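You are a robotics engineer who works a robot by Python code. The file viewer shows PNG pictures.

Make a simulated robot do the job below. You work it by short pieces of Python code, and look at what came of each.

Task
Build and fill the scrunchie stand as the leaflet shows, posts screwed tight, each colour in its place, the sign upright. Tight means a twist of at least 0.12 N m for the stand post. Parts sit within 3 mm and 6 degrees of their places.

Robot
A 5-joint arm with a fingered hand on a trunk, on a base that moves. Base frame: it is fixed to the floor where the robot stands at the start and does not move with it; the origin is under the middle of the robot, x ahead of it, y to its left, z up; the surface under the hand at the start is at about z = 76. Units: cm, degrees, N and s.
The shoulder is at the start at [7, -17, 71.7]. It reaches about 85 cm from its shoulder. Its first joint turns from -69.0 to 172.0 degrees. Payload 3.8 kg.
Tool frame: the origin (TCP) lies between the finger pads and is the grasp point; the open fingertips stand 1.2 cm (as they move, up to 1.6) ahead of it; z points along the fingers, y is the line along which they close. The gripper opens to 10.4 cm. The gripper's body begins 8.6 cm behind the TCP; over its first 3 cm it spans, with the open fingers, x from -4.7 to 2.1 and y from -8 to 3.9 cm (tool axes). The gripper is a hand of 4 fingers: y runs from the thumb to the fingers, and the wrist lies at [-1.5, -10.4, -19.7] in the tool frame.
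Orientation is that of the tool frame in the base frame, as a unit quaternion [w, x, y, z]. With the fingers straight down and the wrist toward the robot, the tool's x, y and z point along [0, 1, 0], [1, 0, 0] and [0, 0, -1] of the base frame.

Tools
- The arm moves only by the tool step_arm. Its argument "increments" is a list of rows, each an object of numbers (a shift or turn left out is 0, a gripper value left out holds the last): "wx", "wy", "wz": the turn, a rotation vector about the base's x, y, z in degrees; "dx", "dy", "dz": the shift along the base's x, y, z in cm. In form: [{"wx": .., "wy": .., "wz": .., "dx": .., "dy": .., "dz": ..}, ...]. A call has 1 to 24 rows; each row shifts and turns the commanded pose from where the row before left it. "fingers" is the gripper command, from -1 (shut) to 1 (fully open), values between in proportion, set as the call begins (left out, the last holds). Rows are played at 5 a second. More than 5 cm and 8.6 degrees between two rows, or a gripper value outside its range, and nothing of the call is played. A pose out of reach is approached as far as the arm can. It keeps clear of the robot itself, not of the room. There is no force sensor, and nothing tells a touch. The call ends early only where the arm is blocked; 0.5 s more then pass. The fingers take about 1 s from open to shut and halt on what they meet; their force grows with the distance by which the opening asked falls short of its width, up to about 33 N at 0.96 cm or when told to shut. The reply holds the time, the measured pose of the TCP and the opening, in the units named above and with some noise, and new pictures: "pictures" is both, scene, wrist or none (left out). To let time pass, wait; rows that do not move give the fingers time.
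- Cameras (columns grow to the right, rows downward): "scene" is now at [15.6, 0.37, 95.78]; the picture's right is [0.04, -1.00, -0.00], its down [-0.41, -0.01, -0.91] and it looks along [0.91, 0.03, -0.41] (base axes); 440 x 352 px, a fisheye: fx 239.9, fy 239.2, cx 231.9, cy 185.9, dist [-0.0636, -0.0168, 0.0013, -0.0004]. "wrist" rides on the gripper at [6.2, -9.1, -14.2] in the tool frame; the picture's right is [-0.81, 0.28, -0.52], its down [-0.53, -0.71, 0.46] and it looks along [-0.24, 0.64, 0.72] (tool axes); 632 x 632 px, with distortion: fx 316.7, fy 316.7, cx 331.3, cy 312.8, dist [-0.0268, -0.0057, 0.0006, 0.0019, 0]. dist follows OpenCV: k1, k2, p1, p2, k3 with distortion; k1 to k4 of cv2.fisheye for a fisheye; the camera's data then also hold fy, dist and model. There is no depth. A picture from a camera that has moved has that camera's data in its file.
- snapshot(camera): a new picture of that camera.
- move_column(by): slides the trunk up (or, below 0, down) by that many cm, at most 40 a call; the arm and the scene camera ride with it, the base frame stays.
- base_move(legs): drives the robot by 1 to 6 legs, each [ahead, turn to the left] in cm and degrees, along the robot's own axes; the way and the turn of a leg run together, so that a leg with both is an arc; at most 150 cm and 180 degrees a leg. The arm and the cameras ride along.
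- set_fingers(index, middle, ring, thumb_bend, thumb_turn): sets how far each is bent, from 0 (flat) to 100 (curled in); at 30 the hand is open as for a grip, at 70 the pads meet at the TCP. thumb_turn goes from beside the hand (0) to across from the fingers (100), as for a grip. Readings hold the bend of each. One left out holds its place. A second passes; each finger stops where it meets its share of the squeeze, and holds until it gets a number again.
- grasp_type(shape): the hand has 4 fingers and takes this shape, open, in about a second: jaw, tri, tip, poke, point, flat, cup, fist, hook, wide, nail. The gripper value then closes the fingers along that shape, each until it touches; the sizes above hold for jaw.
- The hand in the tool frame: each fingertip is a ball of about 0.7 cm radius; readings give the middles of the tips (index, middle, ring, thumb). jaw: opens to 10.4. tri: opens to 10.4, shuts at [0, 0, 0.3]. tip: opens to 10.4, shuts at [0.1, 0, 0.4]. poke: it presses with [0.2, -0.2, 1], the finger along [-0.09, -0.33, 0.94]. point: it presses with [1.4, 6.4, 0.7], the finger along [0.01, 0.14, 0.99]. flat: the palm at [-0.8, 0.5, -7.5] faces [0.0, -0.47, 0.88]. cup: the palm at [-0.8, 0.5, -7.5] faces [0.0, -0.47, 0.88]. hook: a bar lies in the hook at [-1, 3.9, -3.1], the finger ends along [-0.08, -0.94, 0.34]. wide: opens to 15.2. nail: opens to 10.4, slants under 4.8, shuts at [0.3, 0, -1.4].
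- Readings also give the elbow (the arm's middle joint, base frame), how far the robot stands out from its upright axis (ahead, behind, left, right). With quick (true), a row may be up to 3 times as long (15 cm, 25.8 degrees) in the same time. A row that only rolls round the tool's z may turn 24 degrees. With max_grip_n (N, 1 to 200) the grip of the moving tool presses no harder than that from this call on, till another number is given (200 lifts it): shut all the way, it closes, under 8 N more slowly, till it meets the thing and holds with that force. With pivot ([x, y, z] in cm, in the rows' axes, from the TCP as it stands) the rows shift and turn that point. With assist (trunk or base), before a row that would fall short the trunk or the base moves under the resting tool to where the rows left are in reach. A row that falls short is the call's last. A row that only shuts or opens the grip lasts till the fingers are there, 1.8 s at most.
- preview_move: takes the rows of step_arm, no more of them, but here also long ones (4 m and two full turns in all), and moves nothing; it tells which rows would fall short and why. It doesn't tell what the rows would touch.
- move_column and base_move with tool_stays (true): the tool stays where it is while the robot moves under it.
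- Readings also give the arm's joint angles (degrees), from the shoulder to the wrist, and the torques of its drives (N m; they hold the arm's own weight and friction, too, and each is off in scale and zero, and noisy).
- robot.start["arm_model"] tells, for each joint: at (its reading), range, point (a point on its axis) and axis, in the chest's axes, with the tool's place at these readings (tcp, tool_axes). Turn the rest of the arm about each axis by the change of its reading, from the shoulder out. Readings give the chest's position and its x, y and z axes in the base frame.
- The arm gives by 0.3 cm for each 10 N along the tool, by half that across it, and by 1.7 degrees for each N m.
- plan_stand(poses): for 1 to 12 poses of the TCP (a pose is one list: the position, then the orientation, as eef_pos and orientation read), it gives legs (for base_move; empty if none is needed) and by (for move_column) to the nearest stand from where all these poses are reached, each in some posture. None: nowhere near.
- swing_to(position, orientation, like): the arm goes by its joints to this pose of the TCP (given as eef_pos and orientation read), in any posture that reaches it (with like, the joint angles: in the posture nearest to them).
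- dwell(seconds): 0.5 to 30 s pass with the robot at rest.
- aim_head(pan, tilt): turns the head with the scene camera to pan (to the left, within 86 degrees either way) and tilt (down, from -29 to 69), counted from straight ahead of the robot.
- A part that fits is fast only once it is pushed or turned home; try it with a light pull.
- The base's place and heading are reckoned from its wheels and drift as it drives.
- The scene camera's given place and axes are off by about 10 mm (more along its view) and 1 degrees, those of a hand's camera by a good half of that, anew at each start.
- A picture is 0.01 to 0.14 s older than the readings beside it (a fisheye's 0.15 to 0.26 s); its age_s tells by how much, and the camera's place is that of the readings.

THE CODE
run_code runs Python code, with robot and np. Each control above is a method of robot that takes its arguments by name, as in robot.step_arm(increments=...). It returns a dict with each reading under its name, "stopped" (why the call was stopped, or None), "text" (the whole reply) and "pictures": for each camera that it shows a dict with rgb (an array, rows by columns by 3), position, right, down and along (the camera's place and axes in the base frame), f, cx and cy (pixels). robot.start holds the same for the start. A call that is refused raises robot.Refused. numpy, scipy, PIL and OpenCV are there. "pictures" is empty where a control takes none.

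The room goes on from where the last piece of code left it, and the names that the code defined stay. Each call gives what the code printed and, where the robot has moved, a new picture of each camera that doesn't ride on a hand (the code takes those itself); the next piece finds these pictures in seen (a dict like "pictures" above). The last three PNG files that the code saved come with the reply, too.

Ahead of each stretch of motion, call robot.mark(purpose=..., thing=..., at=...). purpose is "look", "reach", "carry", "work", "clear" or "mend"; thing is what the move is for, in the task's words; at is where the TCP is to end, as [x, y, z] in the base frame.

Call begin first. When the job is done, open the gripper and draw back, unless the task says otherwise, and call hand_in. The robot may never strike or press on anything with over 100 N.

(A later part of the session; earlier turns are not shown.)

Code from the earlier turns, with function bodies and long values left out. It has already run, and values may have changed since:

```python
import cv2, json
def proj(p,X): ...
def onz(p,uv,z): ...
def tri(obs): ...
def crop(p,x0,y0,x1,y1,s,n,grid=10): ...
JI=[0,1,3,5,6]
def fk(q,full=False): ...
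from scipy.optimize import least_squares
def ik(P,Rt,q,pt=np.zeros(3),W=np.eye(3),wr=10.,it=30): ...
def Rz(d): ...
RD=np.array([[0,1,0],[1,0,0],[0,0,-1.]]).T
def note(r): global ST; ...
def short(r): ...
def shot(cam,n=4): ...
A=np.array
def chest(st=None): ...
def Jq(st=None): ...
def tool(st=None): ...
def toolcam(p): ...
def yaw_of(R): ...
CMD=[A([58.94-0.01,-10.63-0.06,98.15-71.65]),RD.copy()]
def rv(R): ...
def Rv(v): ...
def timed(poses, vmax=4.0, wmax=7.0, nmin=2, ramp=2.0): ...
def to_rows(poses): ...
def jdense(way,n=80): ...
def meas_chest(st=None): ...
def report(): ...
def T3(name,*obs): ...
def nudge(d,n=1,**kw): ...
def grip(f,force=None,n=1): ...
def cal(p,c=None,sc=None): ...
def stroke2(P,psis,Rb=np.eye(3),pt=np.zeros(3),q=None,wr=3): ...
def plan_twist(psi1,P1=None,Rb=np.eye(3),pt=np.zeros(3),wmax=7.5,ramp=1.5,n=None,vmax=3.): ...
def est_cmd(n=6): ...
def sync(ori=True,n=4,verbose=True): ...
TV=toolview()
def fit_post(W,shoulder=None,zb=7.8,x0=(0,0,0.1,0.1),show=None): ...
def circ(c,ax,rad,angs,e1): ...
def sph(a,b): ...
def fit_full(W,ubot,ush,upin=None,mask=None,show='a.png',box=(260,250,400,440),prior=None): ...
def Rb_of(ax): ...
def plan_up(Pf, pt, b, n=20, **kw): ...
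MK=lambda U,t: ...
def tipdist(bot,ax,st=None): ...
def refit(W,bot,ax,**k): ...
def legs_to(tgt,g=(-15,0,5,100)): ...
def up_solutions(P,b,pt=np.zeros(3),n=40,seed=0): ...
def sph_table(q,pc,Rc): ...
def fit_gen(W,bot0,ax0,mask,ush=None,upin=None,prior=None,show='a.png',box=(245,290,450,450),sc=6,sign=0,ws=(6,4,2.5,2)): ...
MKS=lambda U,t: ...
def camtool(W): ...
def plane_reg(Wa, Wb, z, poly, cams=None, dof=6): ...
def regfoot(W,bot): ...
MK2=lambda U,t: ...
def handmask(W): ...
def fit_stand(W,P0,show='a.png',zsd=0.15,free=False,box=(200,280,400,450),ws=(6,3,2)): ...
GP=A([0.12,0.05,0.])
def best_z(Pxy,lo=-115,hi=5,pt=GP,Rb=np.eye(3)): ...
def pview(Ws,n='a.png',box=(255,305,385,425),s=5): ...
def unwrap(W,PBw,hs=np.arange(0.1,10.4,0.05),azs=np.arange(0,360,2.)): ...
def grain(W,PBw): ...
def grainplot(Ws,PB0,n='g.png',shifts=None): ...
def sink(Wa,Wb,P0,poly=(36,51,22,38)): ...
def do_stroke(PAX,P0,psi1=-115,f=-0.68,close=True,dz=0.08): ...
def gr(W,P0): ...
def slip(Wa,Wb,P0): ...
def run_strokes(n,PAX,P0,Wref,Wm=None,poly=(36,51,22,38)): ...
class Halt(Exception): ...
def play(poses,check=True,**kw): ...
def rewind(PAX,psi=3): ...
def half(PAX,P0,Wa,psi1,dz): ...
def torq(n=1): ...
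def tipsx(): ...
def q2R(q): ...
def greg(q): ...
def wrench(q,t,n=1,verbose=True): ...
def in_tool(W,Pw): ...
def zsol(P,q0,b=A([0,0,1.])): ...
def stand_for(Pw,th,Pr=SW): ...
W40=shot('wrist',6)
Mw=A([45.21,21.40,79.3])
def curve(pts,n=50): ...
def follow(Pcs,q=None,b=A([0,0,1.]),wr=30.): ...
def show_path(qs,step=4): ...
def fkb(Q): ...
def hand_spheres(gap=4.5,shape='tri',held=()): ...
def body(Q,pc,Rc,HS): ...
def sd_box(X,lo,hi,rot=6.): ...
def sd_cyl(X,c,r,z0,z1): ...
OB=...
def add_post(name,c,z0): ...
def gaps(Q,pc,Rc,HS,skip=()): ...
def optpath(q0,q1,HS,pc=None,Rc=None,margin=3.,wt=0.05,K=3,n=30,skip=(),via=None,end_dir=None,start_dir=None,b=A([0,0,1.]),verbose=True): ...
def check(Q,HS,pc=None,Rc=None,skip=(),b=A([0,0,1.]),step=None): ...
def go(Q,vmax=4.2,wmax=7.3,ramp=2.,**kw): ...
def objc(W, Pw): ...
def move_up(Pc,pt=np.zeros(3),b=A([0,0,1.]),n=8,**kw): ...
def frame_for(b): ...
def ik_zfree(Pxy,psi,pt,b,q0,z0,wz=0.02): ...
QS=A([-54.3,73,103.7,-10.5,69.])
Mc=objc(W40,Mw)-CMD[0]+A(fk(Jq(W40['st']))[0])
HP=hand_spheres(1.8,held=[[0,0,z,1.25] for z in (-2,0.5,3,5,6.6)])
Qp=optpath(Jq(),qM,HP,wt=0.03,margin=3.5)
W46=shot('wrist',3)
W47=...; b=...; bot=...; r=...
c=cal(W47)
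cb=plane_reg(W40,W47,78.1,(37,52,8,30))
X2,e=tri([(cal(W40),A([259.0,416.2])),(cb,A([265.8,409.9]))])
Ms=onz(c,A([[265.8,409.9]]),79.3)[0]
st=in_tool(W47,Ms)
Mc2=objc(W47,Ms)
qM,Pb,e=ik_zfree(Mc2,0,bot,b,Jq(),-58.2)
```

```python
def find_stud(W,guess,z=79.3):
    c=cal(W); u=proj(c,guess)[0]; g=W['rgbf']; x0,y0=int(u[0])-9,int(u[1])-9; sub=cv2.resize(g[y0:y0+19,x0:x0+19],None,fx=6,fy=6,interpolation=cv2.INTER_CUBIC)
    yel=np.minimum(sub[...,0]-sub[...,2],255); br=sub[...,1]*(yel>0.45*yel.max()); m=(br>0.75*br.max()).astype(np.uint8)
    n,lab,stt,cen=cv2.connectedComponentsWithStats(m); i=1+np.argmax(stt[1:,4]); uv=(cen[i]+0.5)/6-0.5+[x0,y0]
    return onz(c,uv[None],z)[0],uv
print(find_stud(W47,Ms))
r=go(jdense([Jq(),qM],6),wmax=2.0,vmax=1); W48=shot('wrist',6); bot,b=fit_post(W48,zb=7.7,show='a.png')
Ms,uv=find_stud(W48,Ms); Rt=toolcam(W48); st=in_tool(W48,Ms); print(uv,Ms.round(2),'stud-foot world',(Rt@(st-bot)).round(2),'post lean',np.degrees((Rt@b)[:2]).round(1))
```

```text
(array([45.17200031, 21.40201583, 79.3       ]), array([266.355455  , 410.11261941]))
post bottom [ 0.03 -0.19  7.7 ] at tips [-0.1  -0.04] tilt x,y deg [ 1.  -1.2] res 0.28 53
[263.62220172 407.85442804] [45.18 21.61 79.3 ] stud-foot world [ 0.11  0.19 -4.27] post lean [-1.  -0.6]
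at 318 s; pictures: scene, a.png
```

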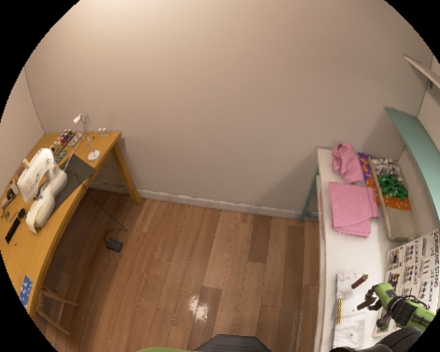

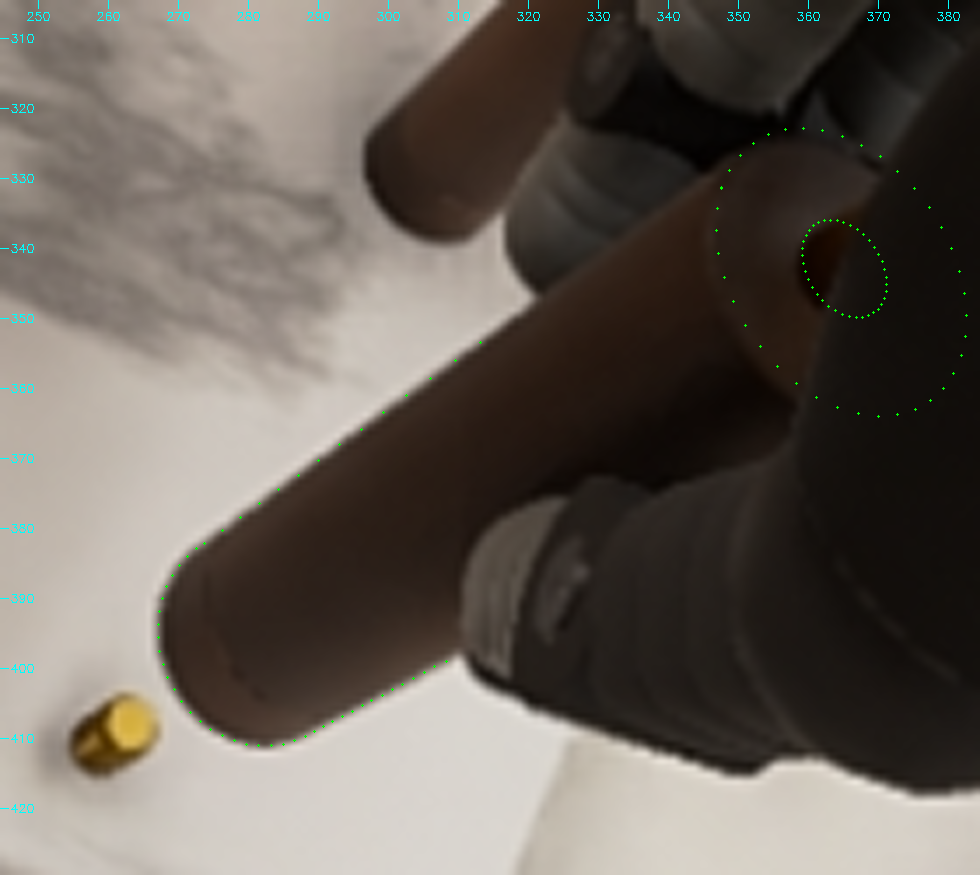

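```python
def foot_err(W,Wref,Sw,poly,zb=7.7,show='a.png'):
    bot,b=fit_post(W,zb=zb,show=show); cb=plane_reg(Wref,W,78.1,poly)
    Rw=A([cb['right'],cb['down'],cb['along']]); Rt=A([TV['right'],TV['down'],TV['along']]); R=Rw.T@Rt
    foot=cb['position']+R@(bot-TV['position']); print('stud-foot',(Sw-foot).round(2),'lean',np.degrees((R@b)[:2]).round(1)); return Sw-foot,bot,b
r=note(robot.move_column(by=-3.85)); W49=shot('wrist',5); e,bot,b=foot_err(W49,W48,Ms,(37,52,11,30)); print(r['finger_gap'],tipsx())
```

```text
post bottom [-0.2  -0.16  7.7 ] at tips [-0.1  -0.04] tilt x,y deg [-0.8 -0.9] res 0.29 53
reg [-0.   -0.09  0.03  0.08  0.07 -0.01] 23394 0.97
stud-foot [-0.11  0.1  -0.51] lean [0.7 0.1]
1.66 ('tips x', array([ 0.93, -0.89, -0.11]), 'y', array([ 1.41,  1.42, -1.78]))
at 319 s; pictures: scene, a.png
```

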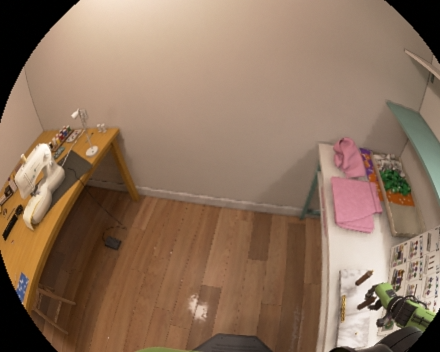

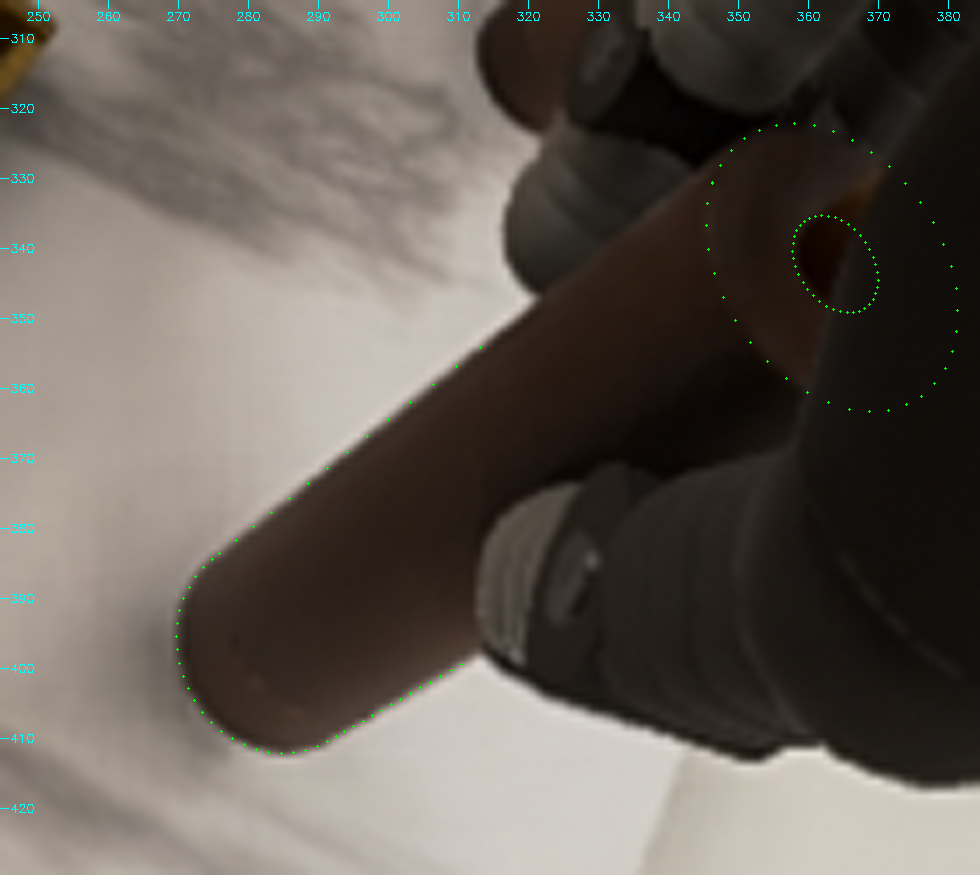

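```python
robot.mark(purpose="carry", thing="stand post (second) onto the middle stud", at=[45.2,21.5,86.2])
nudge([-0.02,0.14,-0.2],1); r=note(robot.move_column(by=-1.0)); W50=shot('wrist',5); e,bot,b=foot_err(W50,W48,Ms,(37,52,11,30)); print(r['finger_gap'],tipsx(),wrench(Jq(),A(r['joint torques'])[JI])[0].round(2),r['eef_pos'])
Pf=fit_stand(W50,[Ms[0],Ms[1],78.55],show='b.png',zsd=0.3,free=True)
```

```text
post bottom [-0.11 -0.2   7.7 ] at tips [-0.11 -0.04] tilt x,y deg [-0.  -1.2] res 0.28 53
reg [ 0.   -0.1   0.02  0.09  0.1   0.02] 22831 0.97
stud-foot [0.02 0.08 0.58] lean [ 0.  -0.3]
1.64 ('tips x', array([ 0.9 , -0.89,  0.  ]), 'y', array([ 1.39,  1.42, -1.9 ])) [ 0.29 -0.02  4.64 -0.    0.01 -0.05] [45.06, 21.48, 86.27]
standing post foot [45.01 21.38 78.81] lean [0. 0.] res 0.25 45
at 321 s; pictures: scene, a.png, b.png
```

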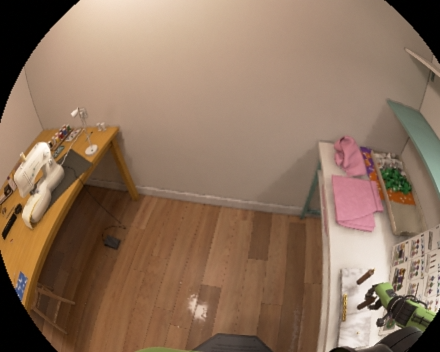

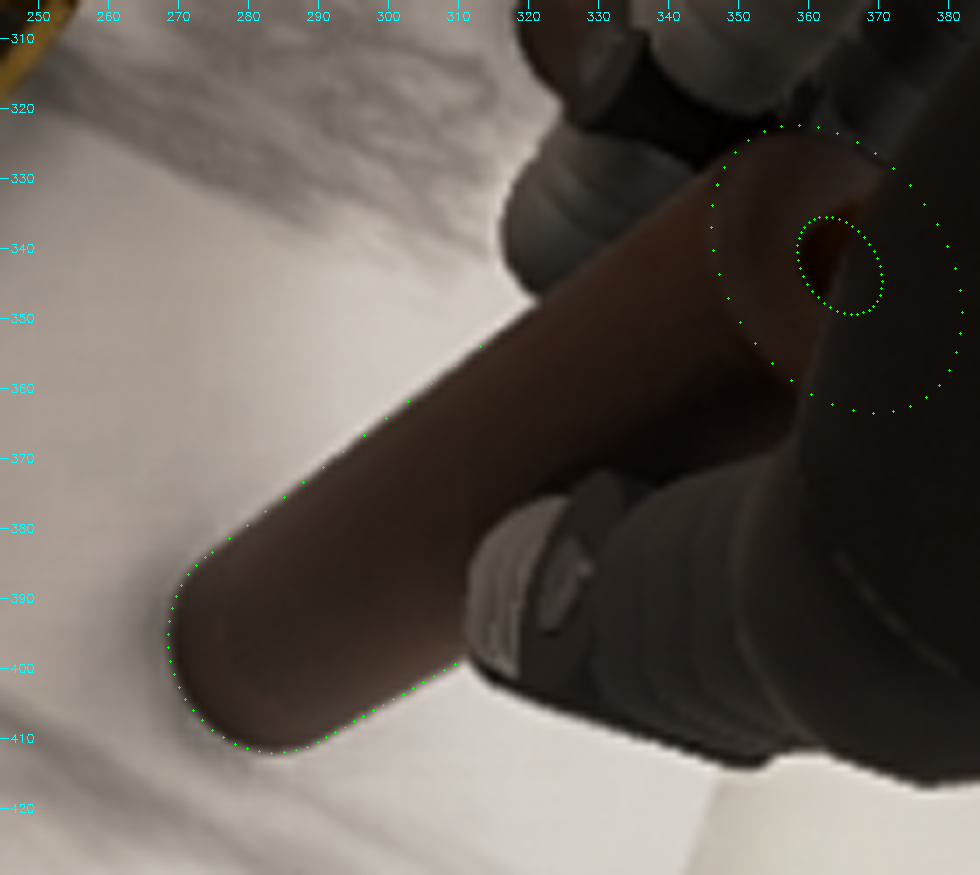

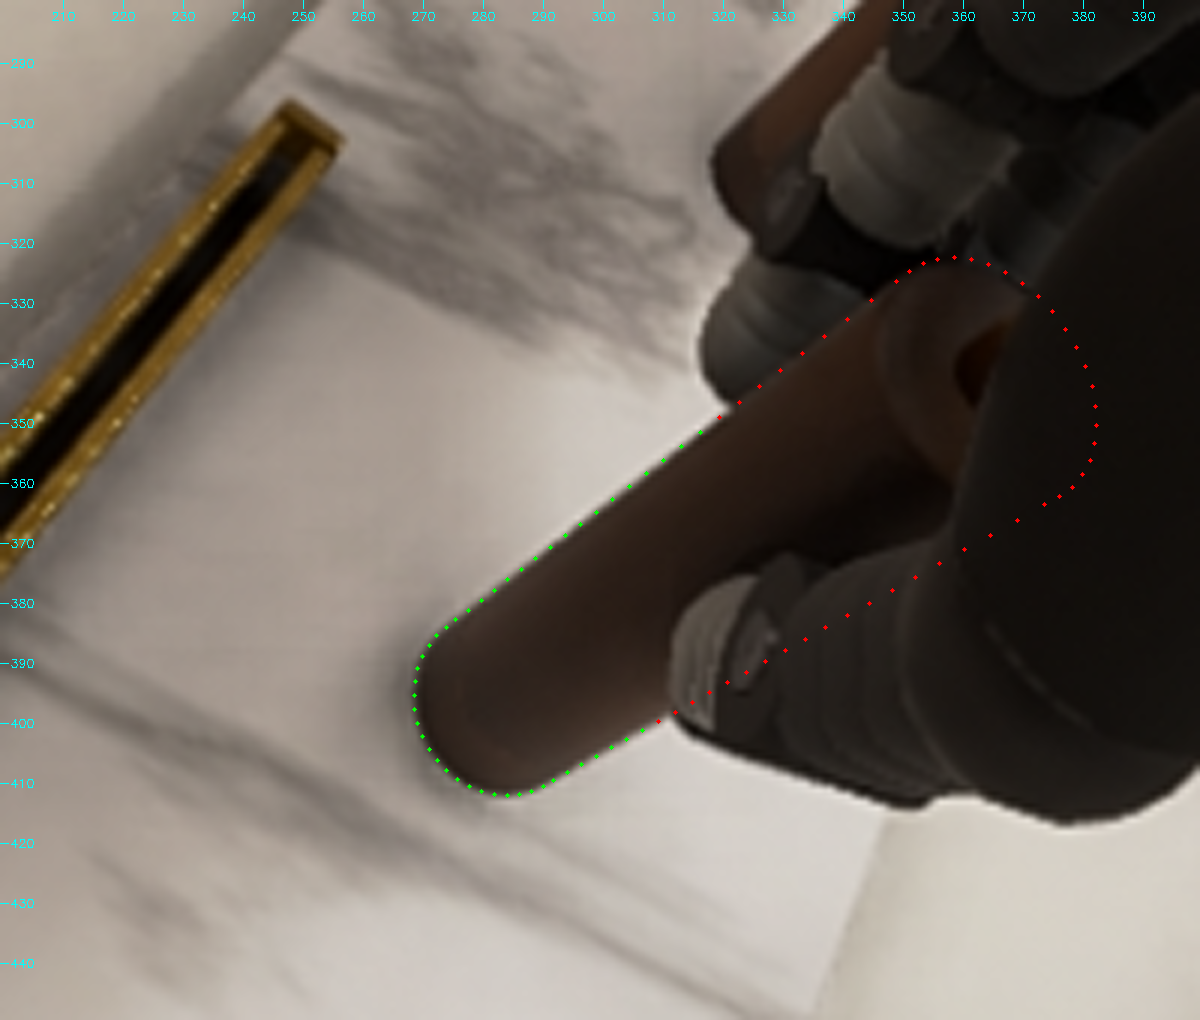

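```python
import io,contextlib
def quiet(f,*a,**k):
    with contextlib.redirect_stdout(io.StringIO()): return f(*a,**k)
def stroke(PAX,psi1=-115,f=-0.69,first=False,dz=0.05):
    qs,poses=quiet(plan_twist,psi1,P1=PAX-[0,0,dz],pt=GP,wmax=7.8)
    if first: return play(poses)
    return play([poses[0]]+poses,fingers=f)
def back(PAX,psi=3):
    sync(n=2,verbose=False); qs,poses=quiet(plan_twist,psi,P1=PAX,pt=GP,wmax=8.2)
    return play([poses[0]]+poses,fingers=-0.25)
def recentre(W,P0):
    Pf=quiet(fit_stand,W,P0,show=None,zsd=0.05); return in_tool(W,Pf+[0,0,7.4])[:2]
sync(n=3); GP=A([0.02,0.0,0]); PAX=CMD[0]+CMD[1]@A([-0.11,-0.04,0]); print(PAX); PAX[2]-=0.1
P0=A([Pf[0],Pf[1],78.7]); Wref=W50; POLY=(37,52,11,28); HIST=[]
robot.mark(purpose="work", thing="stand post (middle), screw down", at=[45.1,21.5,86.1])
r=stroke(PAX,first=True); Wb=shot('wrist',3); w=wrench(Jq(),A(r['joint torques'])[JI])[0]; print(r['t'],tipsx(),w.round(2),recentre(Wb,P0).round(2),quiet(sink,Wref,Wb,P0,POLY)); fit_stand(Wb,P0,free=True)
```

```text
sync: cmd-mine [ 0.19 -0.28  0.24] meas-cmd [0.05 0.09 0.04]
[ 28.16579507 -43.91990449 -51.02165945]
325.1 ('tips x', array([ 0.93, -0.89,  0.  ]), 'y', array([ 1.35,  1.42, -1.9 ])) [ 0.37  0.45  3.42 -0.01 -0.03  0.15] [-0.13 -0.12] 0.2748099078296451
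standing post foot [45.18 21.3  78.78] lean [ 0.8 -0.8] res 0.24 44
at 325 s; pictures: scene, a.png
```

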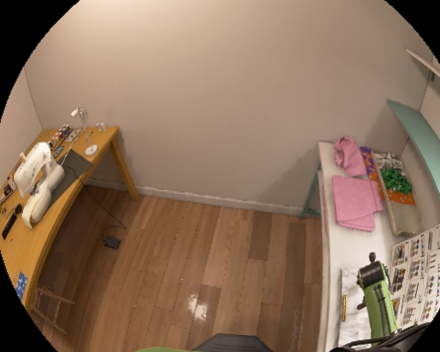

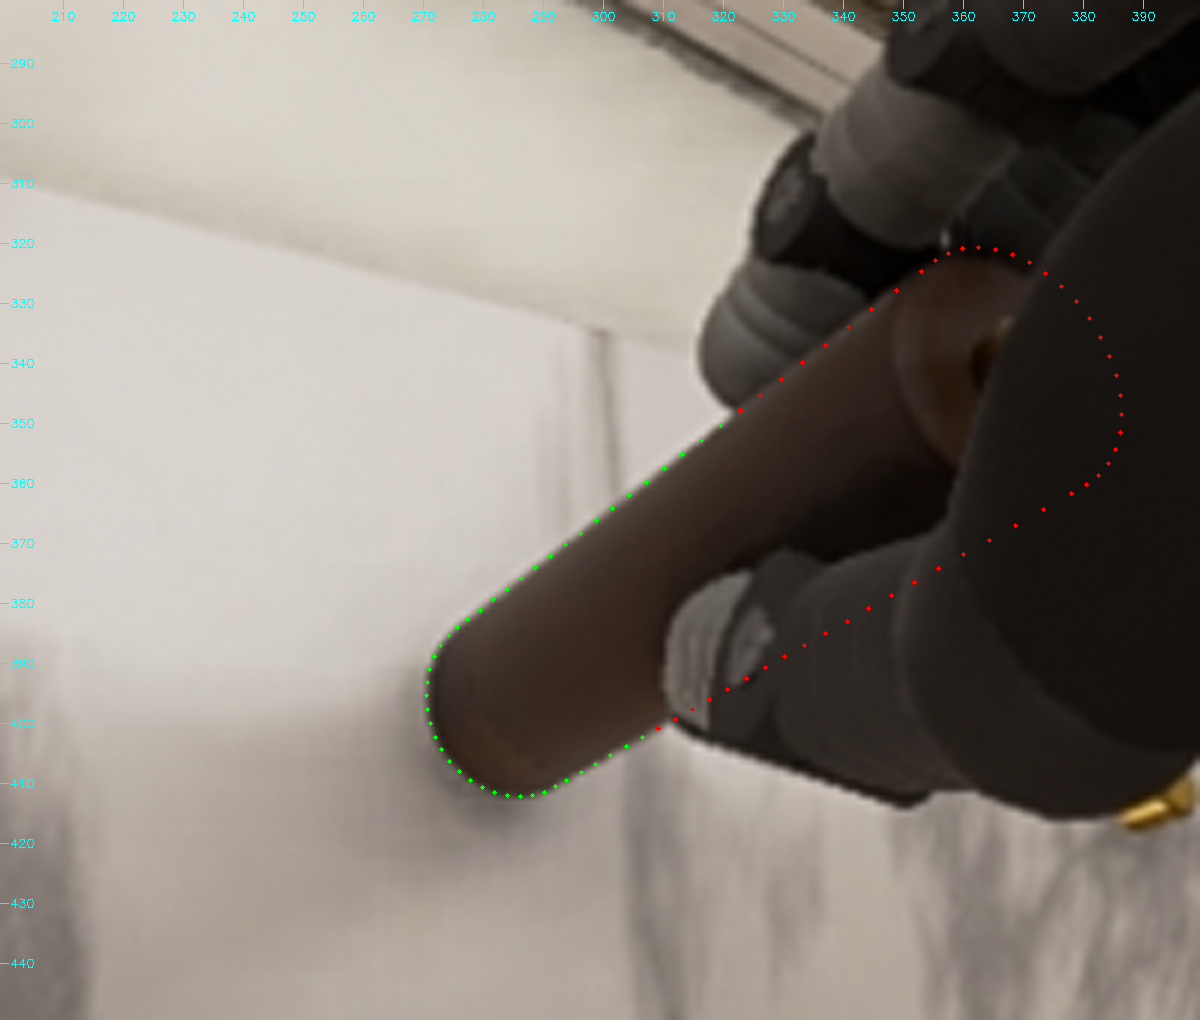

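```python
def cycle(PAX,P0,Wref,POLY,n,zstop=None):
    for i in range(n):
        r=stroke(PAX); w=wrench(Jq(),A(r['joint torques'])[JI])[0]; ft=A(r['fingertips']); Wb=shot('wrist',2); cb=recentre(Wb,P0)
        r=back(PAX); Wc=shot('wrist',3); h=quiet(sink,Wref,Wc,P0,POLY); cc=recentre(Wc,P0); HIST.append((Wb,Wc))
        print(r['t'],'F',w[:3].round(1),'Mz',w[5].round(2),'thumb',ft[3,0],'post end',cb.round(2),'start',cc.round(2),'sunk',round(h,3))
        if abs(w[0])>7 or abs(ft[3,0])>0.35 or (zstop and h<zstop): break
    return Wc
r=back(PAX); Wref=shot('wrist',4); print(quiet(sink,W50,Wref,P0,POLY),recentre(Wref,P0).round(2)); fit_stand(Wref,P0,free=True,zsd=0.3)
```

```text
-0.02111461658408981 [ 0.12 -0.09]
standing post foot [45.09 21.33 78.88] lean [0.1 0. ] res 0.23 49
at 329 s; pictures: scene, a.png
```

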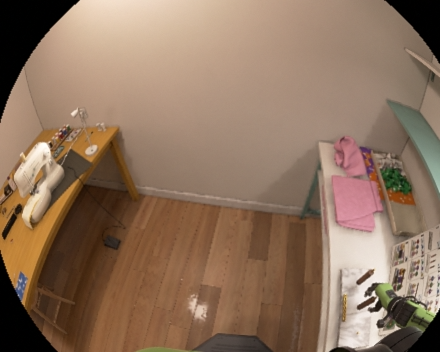

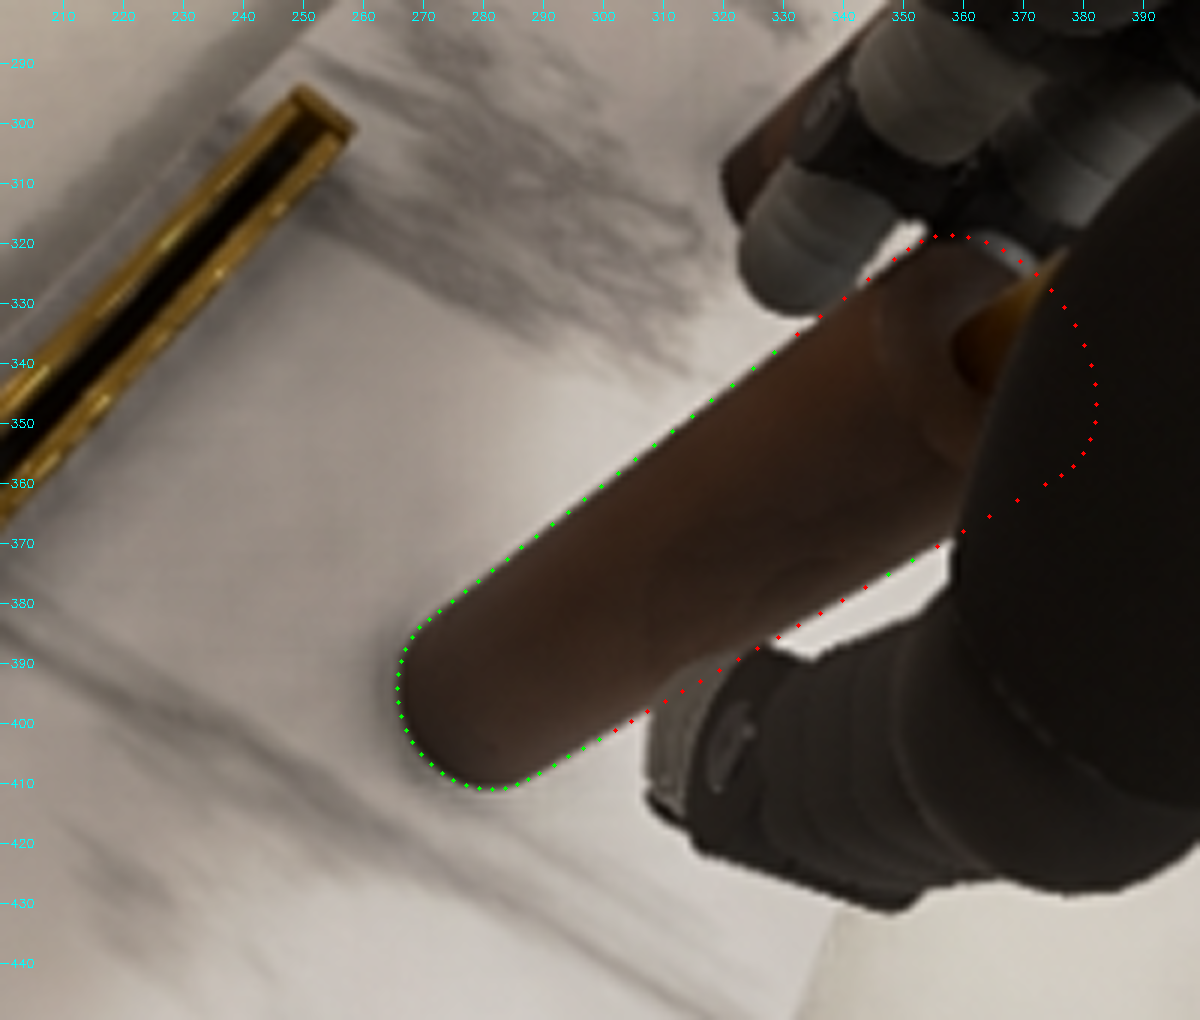

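```python
Wc=cycle(PAX,P0,Wref,POLY,4)
```

```text
338.5 F [ 3.   1.6 -0.1] Mz 0.08 thumb -0.06 post end [ 0.07 -0.12] start [ 0.22 -0.02] sunk -0.027
347.3 F [4.2 3.5 1.6] Mz 0.16 thumb -0.03 post end [ 0.1  -0.18] start [ 0.25 -0.15] sunk -0.077
356.4 F [4.1 4.4 0.8] Mz 0.07 thumb 0.03 post end [ 0.02 -0.22] start [ 0.07 -0.11] sunk -0.126
365.7 F [ 3.9  4.9 -1. ] Mz 0.07 thumb -0.13 post end [ 0.13 -0.18] start [ 0.18 -0.23] sunk -0.169
at 366 s; pictures: scene
```

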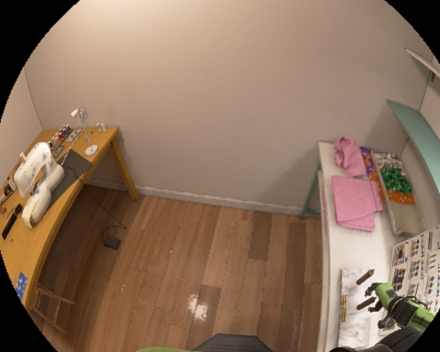

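```python
PAX=PAX+[-0.08,0.12,0]
Wc=cycle(PAX,P0,Wref,POLY,6,zstop=-0.43)
```

```text
Traceback (most recent call last):
  File "code134", line 2, in <module>
    Wc=cycle(PAX,P0,Wref,POLY,6,zstop=-0.43)
  File "code132", line 4, in cycle
    r=back(PAX); Wc=shot('wrist',3); h=quiet(sink,Wref,Wc,P0,POLY); cc=recentre(Wc,P0); HIST.append((Wb,Wc))
  File "code131", line 10, in back
    return play([poses[0]]+poses,fingers=-0.25)
  File "code91", line 7, in play
    if 'every row' not in t: raise Halt('PREVIEW: '+t)
                             ^^^^^^^^^^^^^^^^^^^^^^^^^
Halt: PREVIEW: would fall short: row 13, 16 (row 13: the arm can't take that pose from this posture; short by 0.3 cm and 9.0 degrees; no clear posture reaches the last pose from here; with assist the robot looks for a place from which the rows are in reach)
at 370 s; pictures: scene
```

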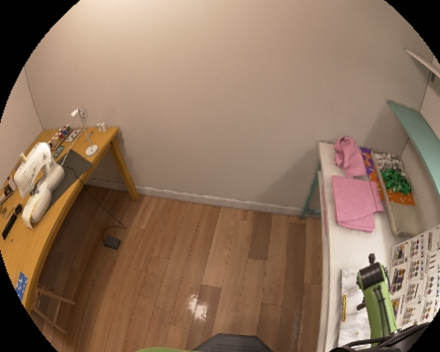

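```python
print(PAX,CMD[0]); sync(n=4); print(best_z(PAX[:2],pt=GP))
for dz in (0,0.15,0.3,-0.15):
    qs,poses=plan_twist(3,P1=PAX+[0,0,dz],pt=GP,wmax=8.2); print(dz,robot.preview_move(increments=to_rows([poses[0]]+poses))['text'].split('\n')[0][:150])
print([ (round(a),round(t,2),round(e,3)) for a,t,e,_,_ in stroke2(PAX,list(np.linspace(-115,3,9)),pt=GP)])
```

```text
[ 28.08579507 -43.79990449 -51.12165945] [ 28.22227945 -43.75369438 -51.28916073]
sync: cmd-mine [-0.01  0.    0.  ] meas-cmd [-0.24  0.12 -0.01]
best z_rel -50.7 tilt 1.0
-50.70000000000002
twist -115 -> 3 worst tilt 1.60
0 would fall short: row 13, 16 (row 13: the arm can't take that pose from this posture; short by 0.3 cm and 9.0 degrees; no clear posture reaches the la
twist -115 -> 3 worst tilt 1.16
0.15 would fall short: row 13, 16 (row 13: the arm can't take that pose from this posture; short by 0.3 cm and 9.0 degrees; no clear posture reaches the la
twist -115 -> 3 worst tilt 0.86
0.3 would fall short: row 13, 16 (row 13: the arm can't take that pose from this posture; short by 0.3 cm and 9.0 degrees; no clear posture reaches the la
twist -115 -> 3 worst tilt 2.02
-0.15 would fall short: row 13, 15 (row 13: the arm can't take that pose from this posture; short by 0.3 cm and 9.0 degrees; no clear posture reaches the la
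[(-115, np.float64(0.69), np.float64(0.002)), (-100, np.float64(0.45), np.float64(0.002)), (-86, np.float64(0.72), np.float64(0.002)), (-71, np.float64(0.45), np.float64(0.001)), (-56, np.float64(0.04), np.float64(0.0)), (-41, np.float64(0.08), np.float64(0.0)), (-26, np.float64(0.16), np.float64(0.001)), (-12, np.float64(0.13), np.float64(0.001)), (3, np.float64(1.46), np.float64(0.014))]
at 370 s; pictures: scene
```

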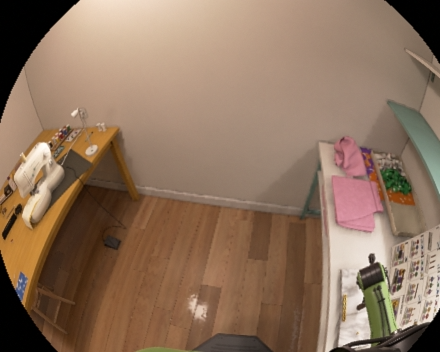

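```python
pc,Rc=chest()
for k in range(2):
    p,Rr,res=est_cmd(6); print(np.degrees(rv((Rc.T@Rr)@CMD[1].T)).round(2),res)
qs,poses=plan_twist(3,P1=PAX+[0,0,0.3],pt=GP,wmax=8.2); rows=to_rows([poses[0]]+poses)
print(robot.preview_move(increments=rows)['text'])
for i,(p,R) in enumerate(poses): print(i+1,round(yaw_of(R)),p.round(2),R[:2,2].round(3))
print(A(qs)[::4].round(0))
```

```text
[-0.77  0.1   0.08] 0.06435244938848694
[-0.77  0.1   0.08] 0.06435244938848694
twist -115 -> 3 worst tilt 0.86
would fall short: row 13, 16 (row 13: the arm can't take that pose from this posture; short by 0.3 cm and 9.0 degrees; no clear posture reaches the last pose from here; it does with the base -20.0 cm ahead and 0.0 to the left and the trunk moved by -15.0; with assist the robot looks for a place from which the rows are in reach)
fingertips at the last pose, as now bent (base frame): [[44.1, 22.6, 86.4], [45.8, 22.7, 86.4], [47.8, 21.3, 93.3], [45.7, 19.5, 86.4]]
1 -115 [ 28.22 -43.75 -51.29] [-0.001 -0.01 ]
2 -111 [ 28.21 -43.75 -51.27] [ 0.001 -0.004]
3 -103 [ 28.2  -43.76 -51.24] [0.002 0.007]
4 -94 [ 28.19 -43.77 -51.2 ] [0.001 0.012]
5 -86 [ 28.18 -43.77 -51.17] [-0.     0.012]
6 -77 [ 28.17 -43.78 -51.14] [-0.002  0.01 ]
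7 -69 [ 28.16 -43.78 -51.1 ] [-0.002  0.005]
8 -60 [ 28.15 -43.79 -51.07] [-0.  0.]
9 -52 [ 28.14 -43.79 -51.04] [ 0.002 -0.002]
10 -43 [ 28.13 -43.8  -51.  ] [ 0.003 -0.003]
11 -35 [ 28.12 -43.8  -50.97] [ 0.001 -0.001]
12 -26 [ 28.11 -43.81 -50.94] [-0.003  0.001]
13 -18 [ 28.11 -43.81 -50.9 ] [-0.007  0.001]
14 -9 [ 28.1  -43.81 -50.87] [-0.007  0.001]
15 -1 [ 28.09 -43.82 -50.84] [ 0.003 -0.   ]
16 3 [ 28.08 -43.82 -50.82] [ 0.011 -0.002]
[[ -14.   34.  104. -107.  118.]
 [ -18.   36.  108. -100.  111.]
 [ -23.   38.  110.  -92.  105.]
 [ -28.   41.  112.  -84.   99.]
 [ -33.   45.  114.  -74.   94.]
 [ -38.   50.  114.  -64.   90.]
 [ -42.   55.  113.  -53.   87.]
 [ -46.   60.  111.  -42.   83.]
 [ -50.   65.  109.  -31.   79.]
 [ -52.   69.  105.  -19.   73.]]
at 370 s; pictures: scene
```

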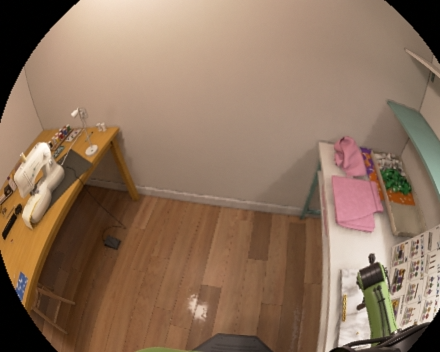

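```python
def reach_ok(poses): return 'every row' in robot.preview_move(increments=to_rows(poses)[:24])['text'].split('\n')[0]
qs,poses=plan_twist(3,P1=PAX+[0,0,0.3],pt=GP,wmax=8.2)
def with_off(poses,d):
    # if the true command is Rv(d)@mine, these rows bring it onto the plan
    return [(poses[0][0],Rv(np.radians(d))@poses[0][1])]+poses
for dy in (-3,-2,-1,0,1,2,3):
    print(dy,''.join('O' if reach_ok(with_off(poses,[dx,dy,0])) else '.' for dx in np.arange(-3,3.1,0.5)))
```

```text
twist -115 -> 3 worst tilt 0.86
-3 ..O..........
-2 O.OO.........
-1 OOOO.........
0 OOOOO........
1 OOOOOO.......
2 .OOO.OO......
3 ..OOO.OO.....
at 370 s; pictures: scene
```

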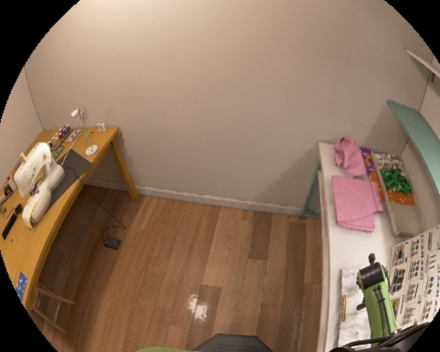

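```python
CMD[1]=Rv(np.radians([-1.7,0.2,0]))@CMD[1]
def sync2(n=3,g=0.2,verbose=False):
    p,Rr,_=est_cmd(n); pc,Rc=chest(); new=Rc.T@(p-pc); d=rv((Rc.T@Rr)@CMD[1].T)
    if verbose: print('sync2 dp',(new-CMD[0]).round(2),'dR',np.degrees(d).round(1))
    CMD[0]=new; CMD[1]=Rv(g*d)@CMD[1]
def plan_twist(psi1,P1=None,Rb=np.eye(3),pt=np.zeros(3),wmax=7.5,ramp=1.5,n=None,vmax=3.):
    psi0=yaw_of(CMD[1]@Rb.T); P0=CMD[0]+CMD[1]@pt; P1=P0 if P1 is None else A(P1,float)
    n=n or max(4,int(abs(psi1-psi0)/3)); q=Jq(); qs=[]; worst=0
    for s in np.linspace(0,1,n+1):
        q,ep,er=ik(P0+(P1-P0)*s,Rz(psi0+(psi1-psi0)*s)@RD@Rb,q,pt=pt,W=np.diag([1,1,3.]),wr=3,it=20); qs.append(q); worst=max(worst,np.hypot(er[0],er[1])+10*ep)
    print('twist %.0f -> %.0f worst tilt %.2f'%(psi0,psi1,worst))
    ps=[fk(q) for q in qs]; dp=CMD[0]-ps[0][0]; dr=rv(CMD[1]@ps[0][1].T); m=min(n,6)
    ps=[(p+dp*max(0,1-i/m),Rv(dr*max(0,1-i/m))@R) for i,(p,R) in enumerate(ps)]
    return qs,timed(ps,wmax=wmax,ramp=ramp,vmax=vmax)
def back(PAX,psi=3):
    qs,poses=quiet(plan_twist,psi,P1=PAX,pt=GP,wmax=8.2)
    r=play([poses[0]]+poses,fingers=-0.25); sync2(verbose=True); return r
PAX[2]=-50.8
r=back(PAX); Wc=shot('wrist',3); print(quiet(sink,Wref,Wc,P0,POLY),recentre(Wc,P0).round(2)); report()
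```

```text
Traceback (most recent call last):
  File "code138", line 19, in <module>
    r=back(PAX); Wc=shot('wrist',3); print(quiet(sink,Wref,Wc,P0,POLY),recentre(Wc,P0).round(2)); report()
  File "code138", line 17, in back
    r=play([poses[0]]+poses,fingers=-0.25); sync2(verbose=True); return r
  File "code91", line 7, in play
    if 'every row' not in t: raise Halt('PREVIEW: '+t)
                             ^^^^^^^^^^^^^^^^^^^^^^^^^
Halt: PREVIEW: would fall short: row 4, 16 (row 4: the arm can't take that pose from this posture; short by 0.3 cm and 6.0 degrees; another posture of the arm reaches the last pose; with assist the robot looks for a place from which the rows are in reach)
at 370 s; pictures: scene
```

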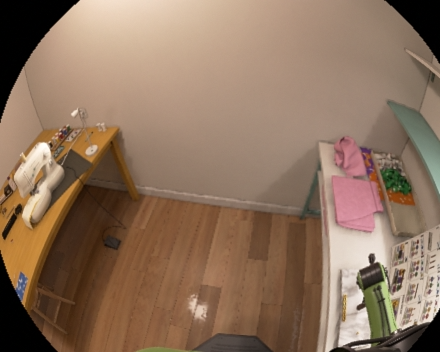

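```python
qs,poses2=plan_twist(3,P1=PAX,pt=GP,wmax=8.2)
for i,(p,R) in enumerate(poses2[:7]): print(i+1,round(yaw_of(R)),p.round(2),R[:2,2].round(3))
def short_rows(poses):
    t=robot.preview_move(increments=to_rows(poses)[:24])['text'].split('\n')[0]
    return 'ok' if 'every row' in t else t.split('short: row ')[1].split(' (')[0].replace(' ','')
for dy in (-2,-1,0,1,2):
    print(dy,[short_rows([(poses2[0][0],Rv(np.radians([dx,dy,0]))@poses2[0][1])]+poses2) for dx in np.arange(-2,2.6,0.5)])
```

```text
twist -115 -> 3 worst tilt 0.85
1 -115 [ 28.22 -43.75 -51.29] [-0.004 -0.04 ]
2 -111 [ 28.21 -43.75 -51.27] [-0.002 -0.027]
3 -103 [ 28.2  -43.76 -51.23] [ 0.    -0.002]
4 -94 [ 28.19 -43.77 -51.2 ] [0.    0.014]
5 -86 [ 28.18 -43.77 -51.16] [-0.001  0.014]
6 -77 [ 28.17 -43.78 -51.13] [-0.002  0.011]
7 -69 [ 28.16 -43.78 -51.1 ] [-0.002  0.006]
-2 ['2', '3,16', '4,15', 'ok', '16', '3,16', '3', '3', '1,3', '1,3']
-1 ['3', '2', '3', '4,16', 'ok', '3,16', '3,16', '3', '3', '1,3']
0 ['3', '2,4', '3,16', '3', '4,16', 'ok', '3,16', '3', '3', '3']
1 ['3', '3', '2,4', '3', '4,16', '4', '3', '3', '3', '1,3']
2 ['3', '3', '2,4', '3,16', '3', '4,16', '4', '3', '1,3', '1,3']
at 370 s; pictures: scene
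```

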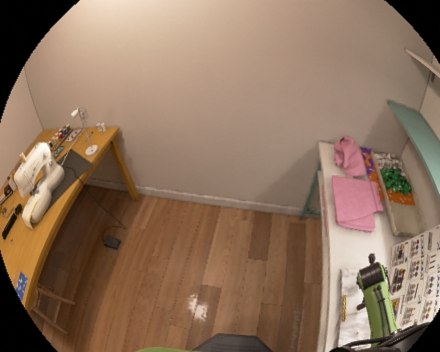

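```python
CMD[1]=Rv(np.radians([0.7,-0.1,0]))@CMD[1]
def twist_path(psi1,P1,pt,wmax=7.8,Rb=np.eye(3),ramp=1.5):
    psi0=yaw_of(CMD[1]@Rb.T); P0=CMD[0]+CMD[1]@pt; n=max(4,int(abs(psi1-psi0)/3)); q=Jq(); ps=[]
    for s in np.linspace(0,1,n+1):
        q,ep,er=ik(P0+(P1-P0)*s,Rz(psi0+(psi1-psi0)*s)@RD@Rb,q,pt=pt,W=np.diag([1,1,3.]),wr=3,it=20); ps.append(fk(q))
    return timed(ps,wmax=wmax,ramp=ramp,vmax=3)
def tilt_all(poses,d):
    # rows as if the true command were Rv(d)@mine
    return [(CMD[0].copy(),Rv(np.radians([d[0],d[1],0]))@CMD[1])]+list(poses)
CANDS=sorted([(x,y) for x in np.arange(-2,2.1,0.5) for y in np.arange(-2,2.1,0.5)],key=lambda d:np.hypot(*d))
def play_fit(poses,**kw):
    for d in CANDS:
        ps=tilt_all(poses,d)
        if reach_ok(ps):
            if d!=(0,0): print('offset used',np.round(d,1))
            return play(ps,check=False,**kw)
    raise Halt('no variant')
ps=twist_path(3,PAX,GP,8.2)
for dy in (-2,-1,0,1,2): print(dy,[short_rows(tilt_all(ps,(dx,dy))) for dx in np.arange(-2,2.6,0.5)])
```

```text
-2 ['16', '15', '15', '15', '14,16', '13,15', '5,14,15', '13,15', '13,16', '13,16']
-1 ['15', '16', '16', 'ok', '15', '14,16', '12', '3,12,15', '13,15', '13,16']
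0 ['ok', 'ok', 'ok', 'ok', 'ok', '15', '13,16', '11,16', '13,15', '13,16']
1 ['ok', 'ok', 'ok', 'ok', 'ok', 'ok', '14', '12', '11,16', '13']
2 ['1', 'ok', 'ok', 'ok', 'ok', 'ok', 'ok', '13', '11', '13']
at 370 s; pictures: scene
```

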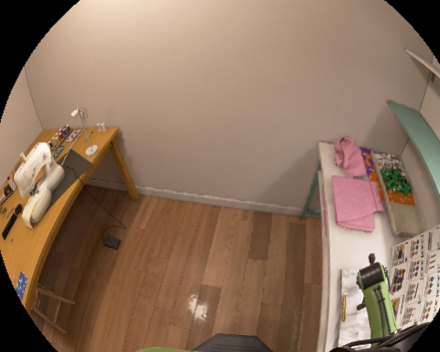

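```python
r=play(tilt_all(ps,(-0.5,0.5)),fingers=-0.25); sync2(g=0,verbose=True); Wc=shot('wrist',3); print(quiet(sink,Wref,Wc,P0,POLY),recentre(Wc,P0).round(2)); report()
def stroke(PAX,psi1=-115,f=-0.69,dz=0.05):
    ps=twist_path(psi1,PAX-[0,0,dz],GP,7.8); return play_fit(ps,fingers=f)
def back(PAX,psi=3):
    r=play_fit(twist_path(psi,PAX,GP,8.2),fingers=-0.25); sync2(g=0,verbose=True); return r
ps=twist_path(-115,PAX,GP,7.8)
for dy in (-2,-1,0,1,2): print(dy,[short_rows(tilt_all(ps,(dx,dy))) for dx in np.arange(-2,2.6,0.5)])
```

```text
sync2 dp [-0.07  0.1   0.08] dR [-0.   0.4  0.1]
-0.21285688718001622 [ 0.   -0.04]
meas-cmd [ 0.04  0.12 -0.11] [ 0.2  0.2 -0.2] meas-fk [ 0.03  0.12 -0.11] [ 0.  -0.1 -0.1] yaw 103.7 z axis [-0.003  0.006 -1.   ]
-2 ['ok', 'ok', '12', '12', '12', '11', '11', '11', '11', '11']
-1 ['ok', 'ok', 'ok', 'ok', 'ok', '13', '13', '12', '4', '4']
0 ['ok', 'ok', 'ok', 'ok', 'ok', 'ok', 'ok', 'ok', 'ok', 'ok']
1 ['2,4,5,7,15,17', 'ok', 'ok', 'ok', 'ok', 'ok', 'ok', 'ok', 'ok', 'ok']
2 ['ok', 'ok', 'ok', 'ok', 'ok', 'ok', 'ok', 'ok', 'ok', '1']
at 374 s; pictures: scene
```

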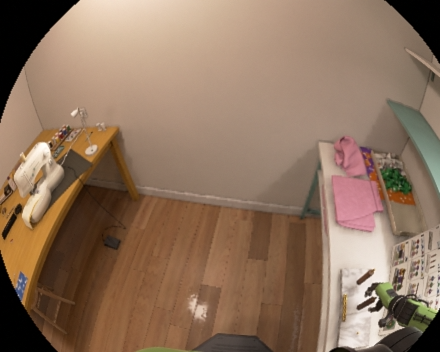

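```python
Wc=cycle(PAX,P0,Wref,POLY,5,zstop=-0.42)
```

```text
sync2 dp [-0.04  0.06 -0.03] dR [ 0.   0.1 -0.1]
382.3 F [1.  2.7 0.3] Mz 0.08 thumb 0.09 post end [ 0.14 -0.09] start [ 0.06 -0.07] sunk -0.239
sync2 dp [-0.1   0.07  0.05] dR [ 0.7 -0.3 -0.6]
391.5 F [ 1.7  3.1 -1.8] Mz 0.18 thumb -0.08 post end [ 0.12 -0.21] start [0.03 0.01] sunk -0.293
sync2 dp [ 0.17  0.07 -0.04] dR [-0.  -0.1  0.4]
399.8 F [2.8 1.2 0.3] Mz 0.07 thumb 0.06 post end [ 0.17 -0.15] start [ 0.07 -0.1 ] sunk -0.31
sync2 dp [-0.13 -0.04  0.02] dR [-0.2 -0.1 -0.2]
408.4 F [0.8 3.2 1.1] Mz 0.16 thumb -0.02 post end [ 0.16 -0.29] start [ 0.17 -0.06] sunk -0.34
sync2 dp [ 0.08  0.13 -0.13] dR [0.6 0.2 0.1]
416.9 F [1.  3.3 0.6] Mz -0.01 thumb -0.01 post end [ 0.15 -0.14] start [ 0.03 -0.06] sunk -0.382
at 417 s; pictures: scene
```

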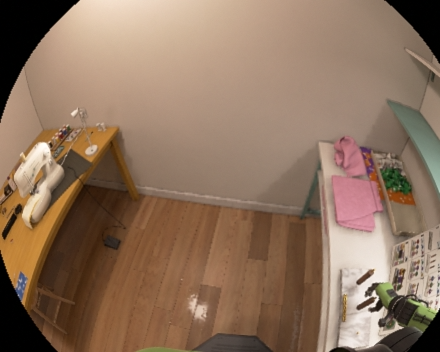

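```python
Wc=cycle(PAX,P0,Wref,POLY,1)
def tighten(PAX,P0,steps=(-35,-55,-75,-95,-113),f=-0.85,goal=0.24):
    robot.mark(purpose="work", thing="stand post, tighten", at=[float(v) for v in tool()[0]])
    r=grip(f); print(r['finger_gap'],tipsx()); out=[]
    for psi in steps:
        r=play_fit(twist_path(psi,PAX,GP,6.5)) if False else play([tuple(CMD)]+twist_path(psi,PAX,GP,6.5)[1:])
        w=wrench(Jq(),A(r['joint torques'])[JI])[0]; W=shot('wrist',2); out.append(W); ft=A(r['fingertips'])
        print(r['t'],psi,r['finger_gap'],'tips x',ft[[0,1,3],0],'F',w[:3].round(1),'Mz',w[5].round(2),'post',recentre(W,P0).round(2))
        if w[5]>goal or abs(w[0])>8 or abs(ft[3,0])>0.45: break
    return out
Wt=tighten(PAX,P0)
```

```text
sync2 dp [-0.15 -0.12  0.01] dR [-0.1  0.3 -0.2]
425.3 F [0.4 4.6 1.2] Mz 0.04 thumb -0.05 post end [ 0.14 -0.31] start [0.18 0.02] sunk -0.417
1.55 ('tips x', array([ 0.89, -0.8 , -0.01]), 'y', array([ 1.7 ,  1.57, -1.42]))
428.3 -35 1.52 tips x [ 1.03 -0.82 -0.19] F [ 4.4  2.7 -4. ] Mz 0.06 post [ 0.36 -0.14]
429.4 -55 1.53 tips x [ 0.93 -0.9  -0.19] F [ 4.9  1.8 -3.6] Mz 0.14 post [ 0.33 -0.12]
430.4 -75 1.51 tips x [ 0.93 -0.99  0.1 ] F [ 5.   3.3 -2.7] Mz 0.15 post [ 0.37 -0.07]
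431.6 -95 1.51 tips x [ 0.93 -0.99 -0.02] F [ 5.8  3.2 -3.4] Mz 0.14 post [ 0.35 -0.09]
432.7 -113 1.51 tips x [ 0.72 -0.99 -0.09] F [ 5.8  4.3 -5.5] Mz 0.12 post [ 0.31 -0.1 ]
at 433 s; pictures: scene
```

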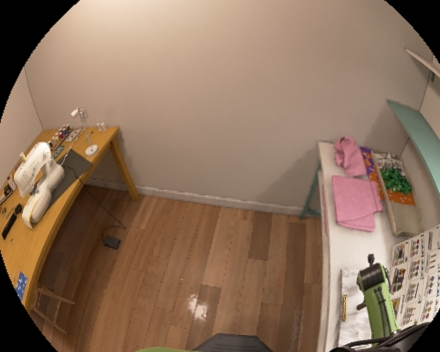

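```python
robot.mark(purpose="work", thing="stand post (middle), screw down", at=[45.1,21.5,86.3])
r=back(PAX); Wc=shot('wrist',4); print(quiet(sink,Wref,Wc,P0,POLY),recentre(Wc,P0).round(2))
pview([Wref,HIST[-1][1],Wc],box=(255,345,335,425),s=7)
```

```text
sync2 dp [0.08 0.16 0.15] dR [1.1 0.2 0.6]
-0.45236504228254665 [ 0.06 -0.2 ]
at 438 s; pictures: scene, t.png, a.png
```

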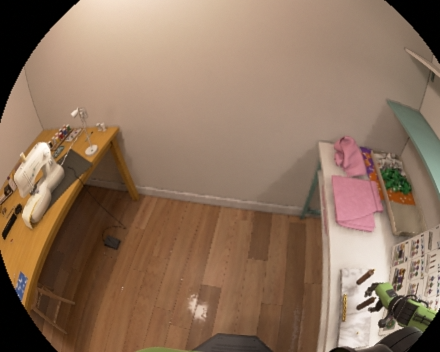

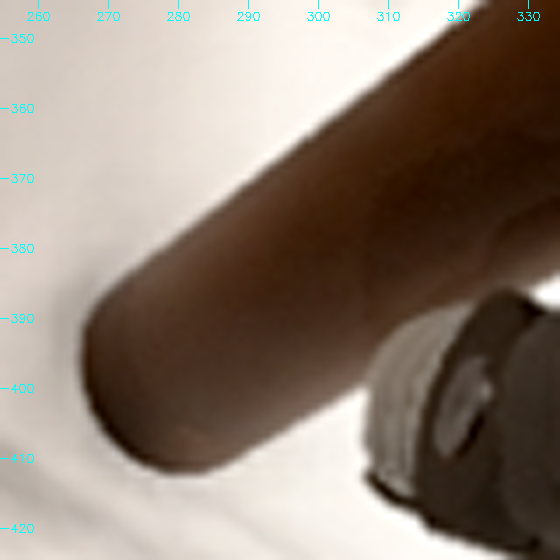

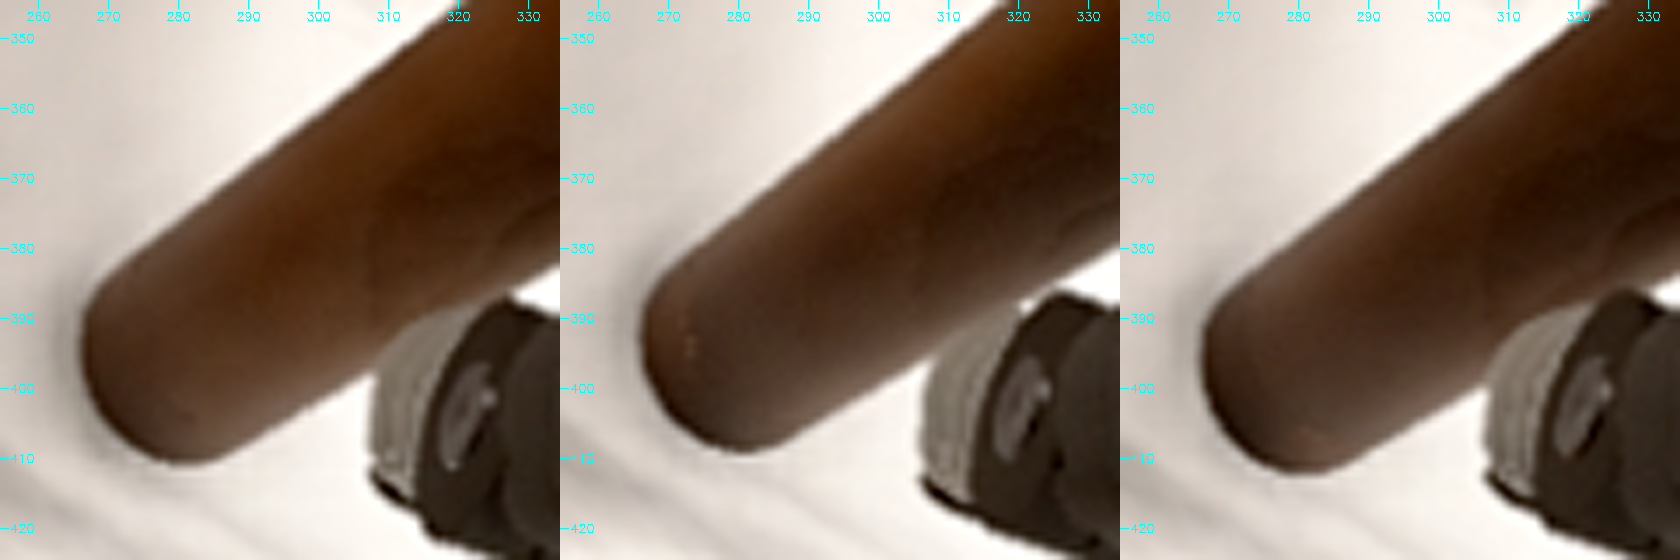

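```python
Wt=tighten(PAX,P0,steps=(-38,-63,-88,-113))
```

```text
1.5 ('tips x', array([ 1.02, -1.07,  0.01]), 'y', array([ 1.4 ,  1.35, -1.47]))
440.6 -38 1.48 tips x [ 0.92 -0.93 -0.4 ] F [-3.5  3.3  1.6] Mz 0.2 post [-0.1  -0.11]
442.1 -63 1.47 tips x [ 0.96 -0.93 -0.36] F [-2.3  4.2  0.8] Mz 0.26 post [-0.07 -0.15]
at 442 s; pictures: scene
```

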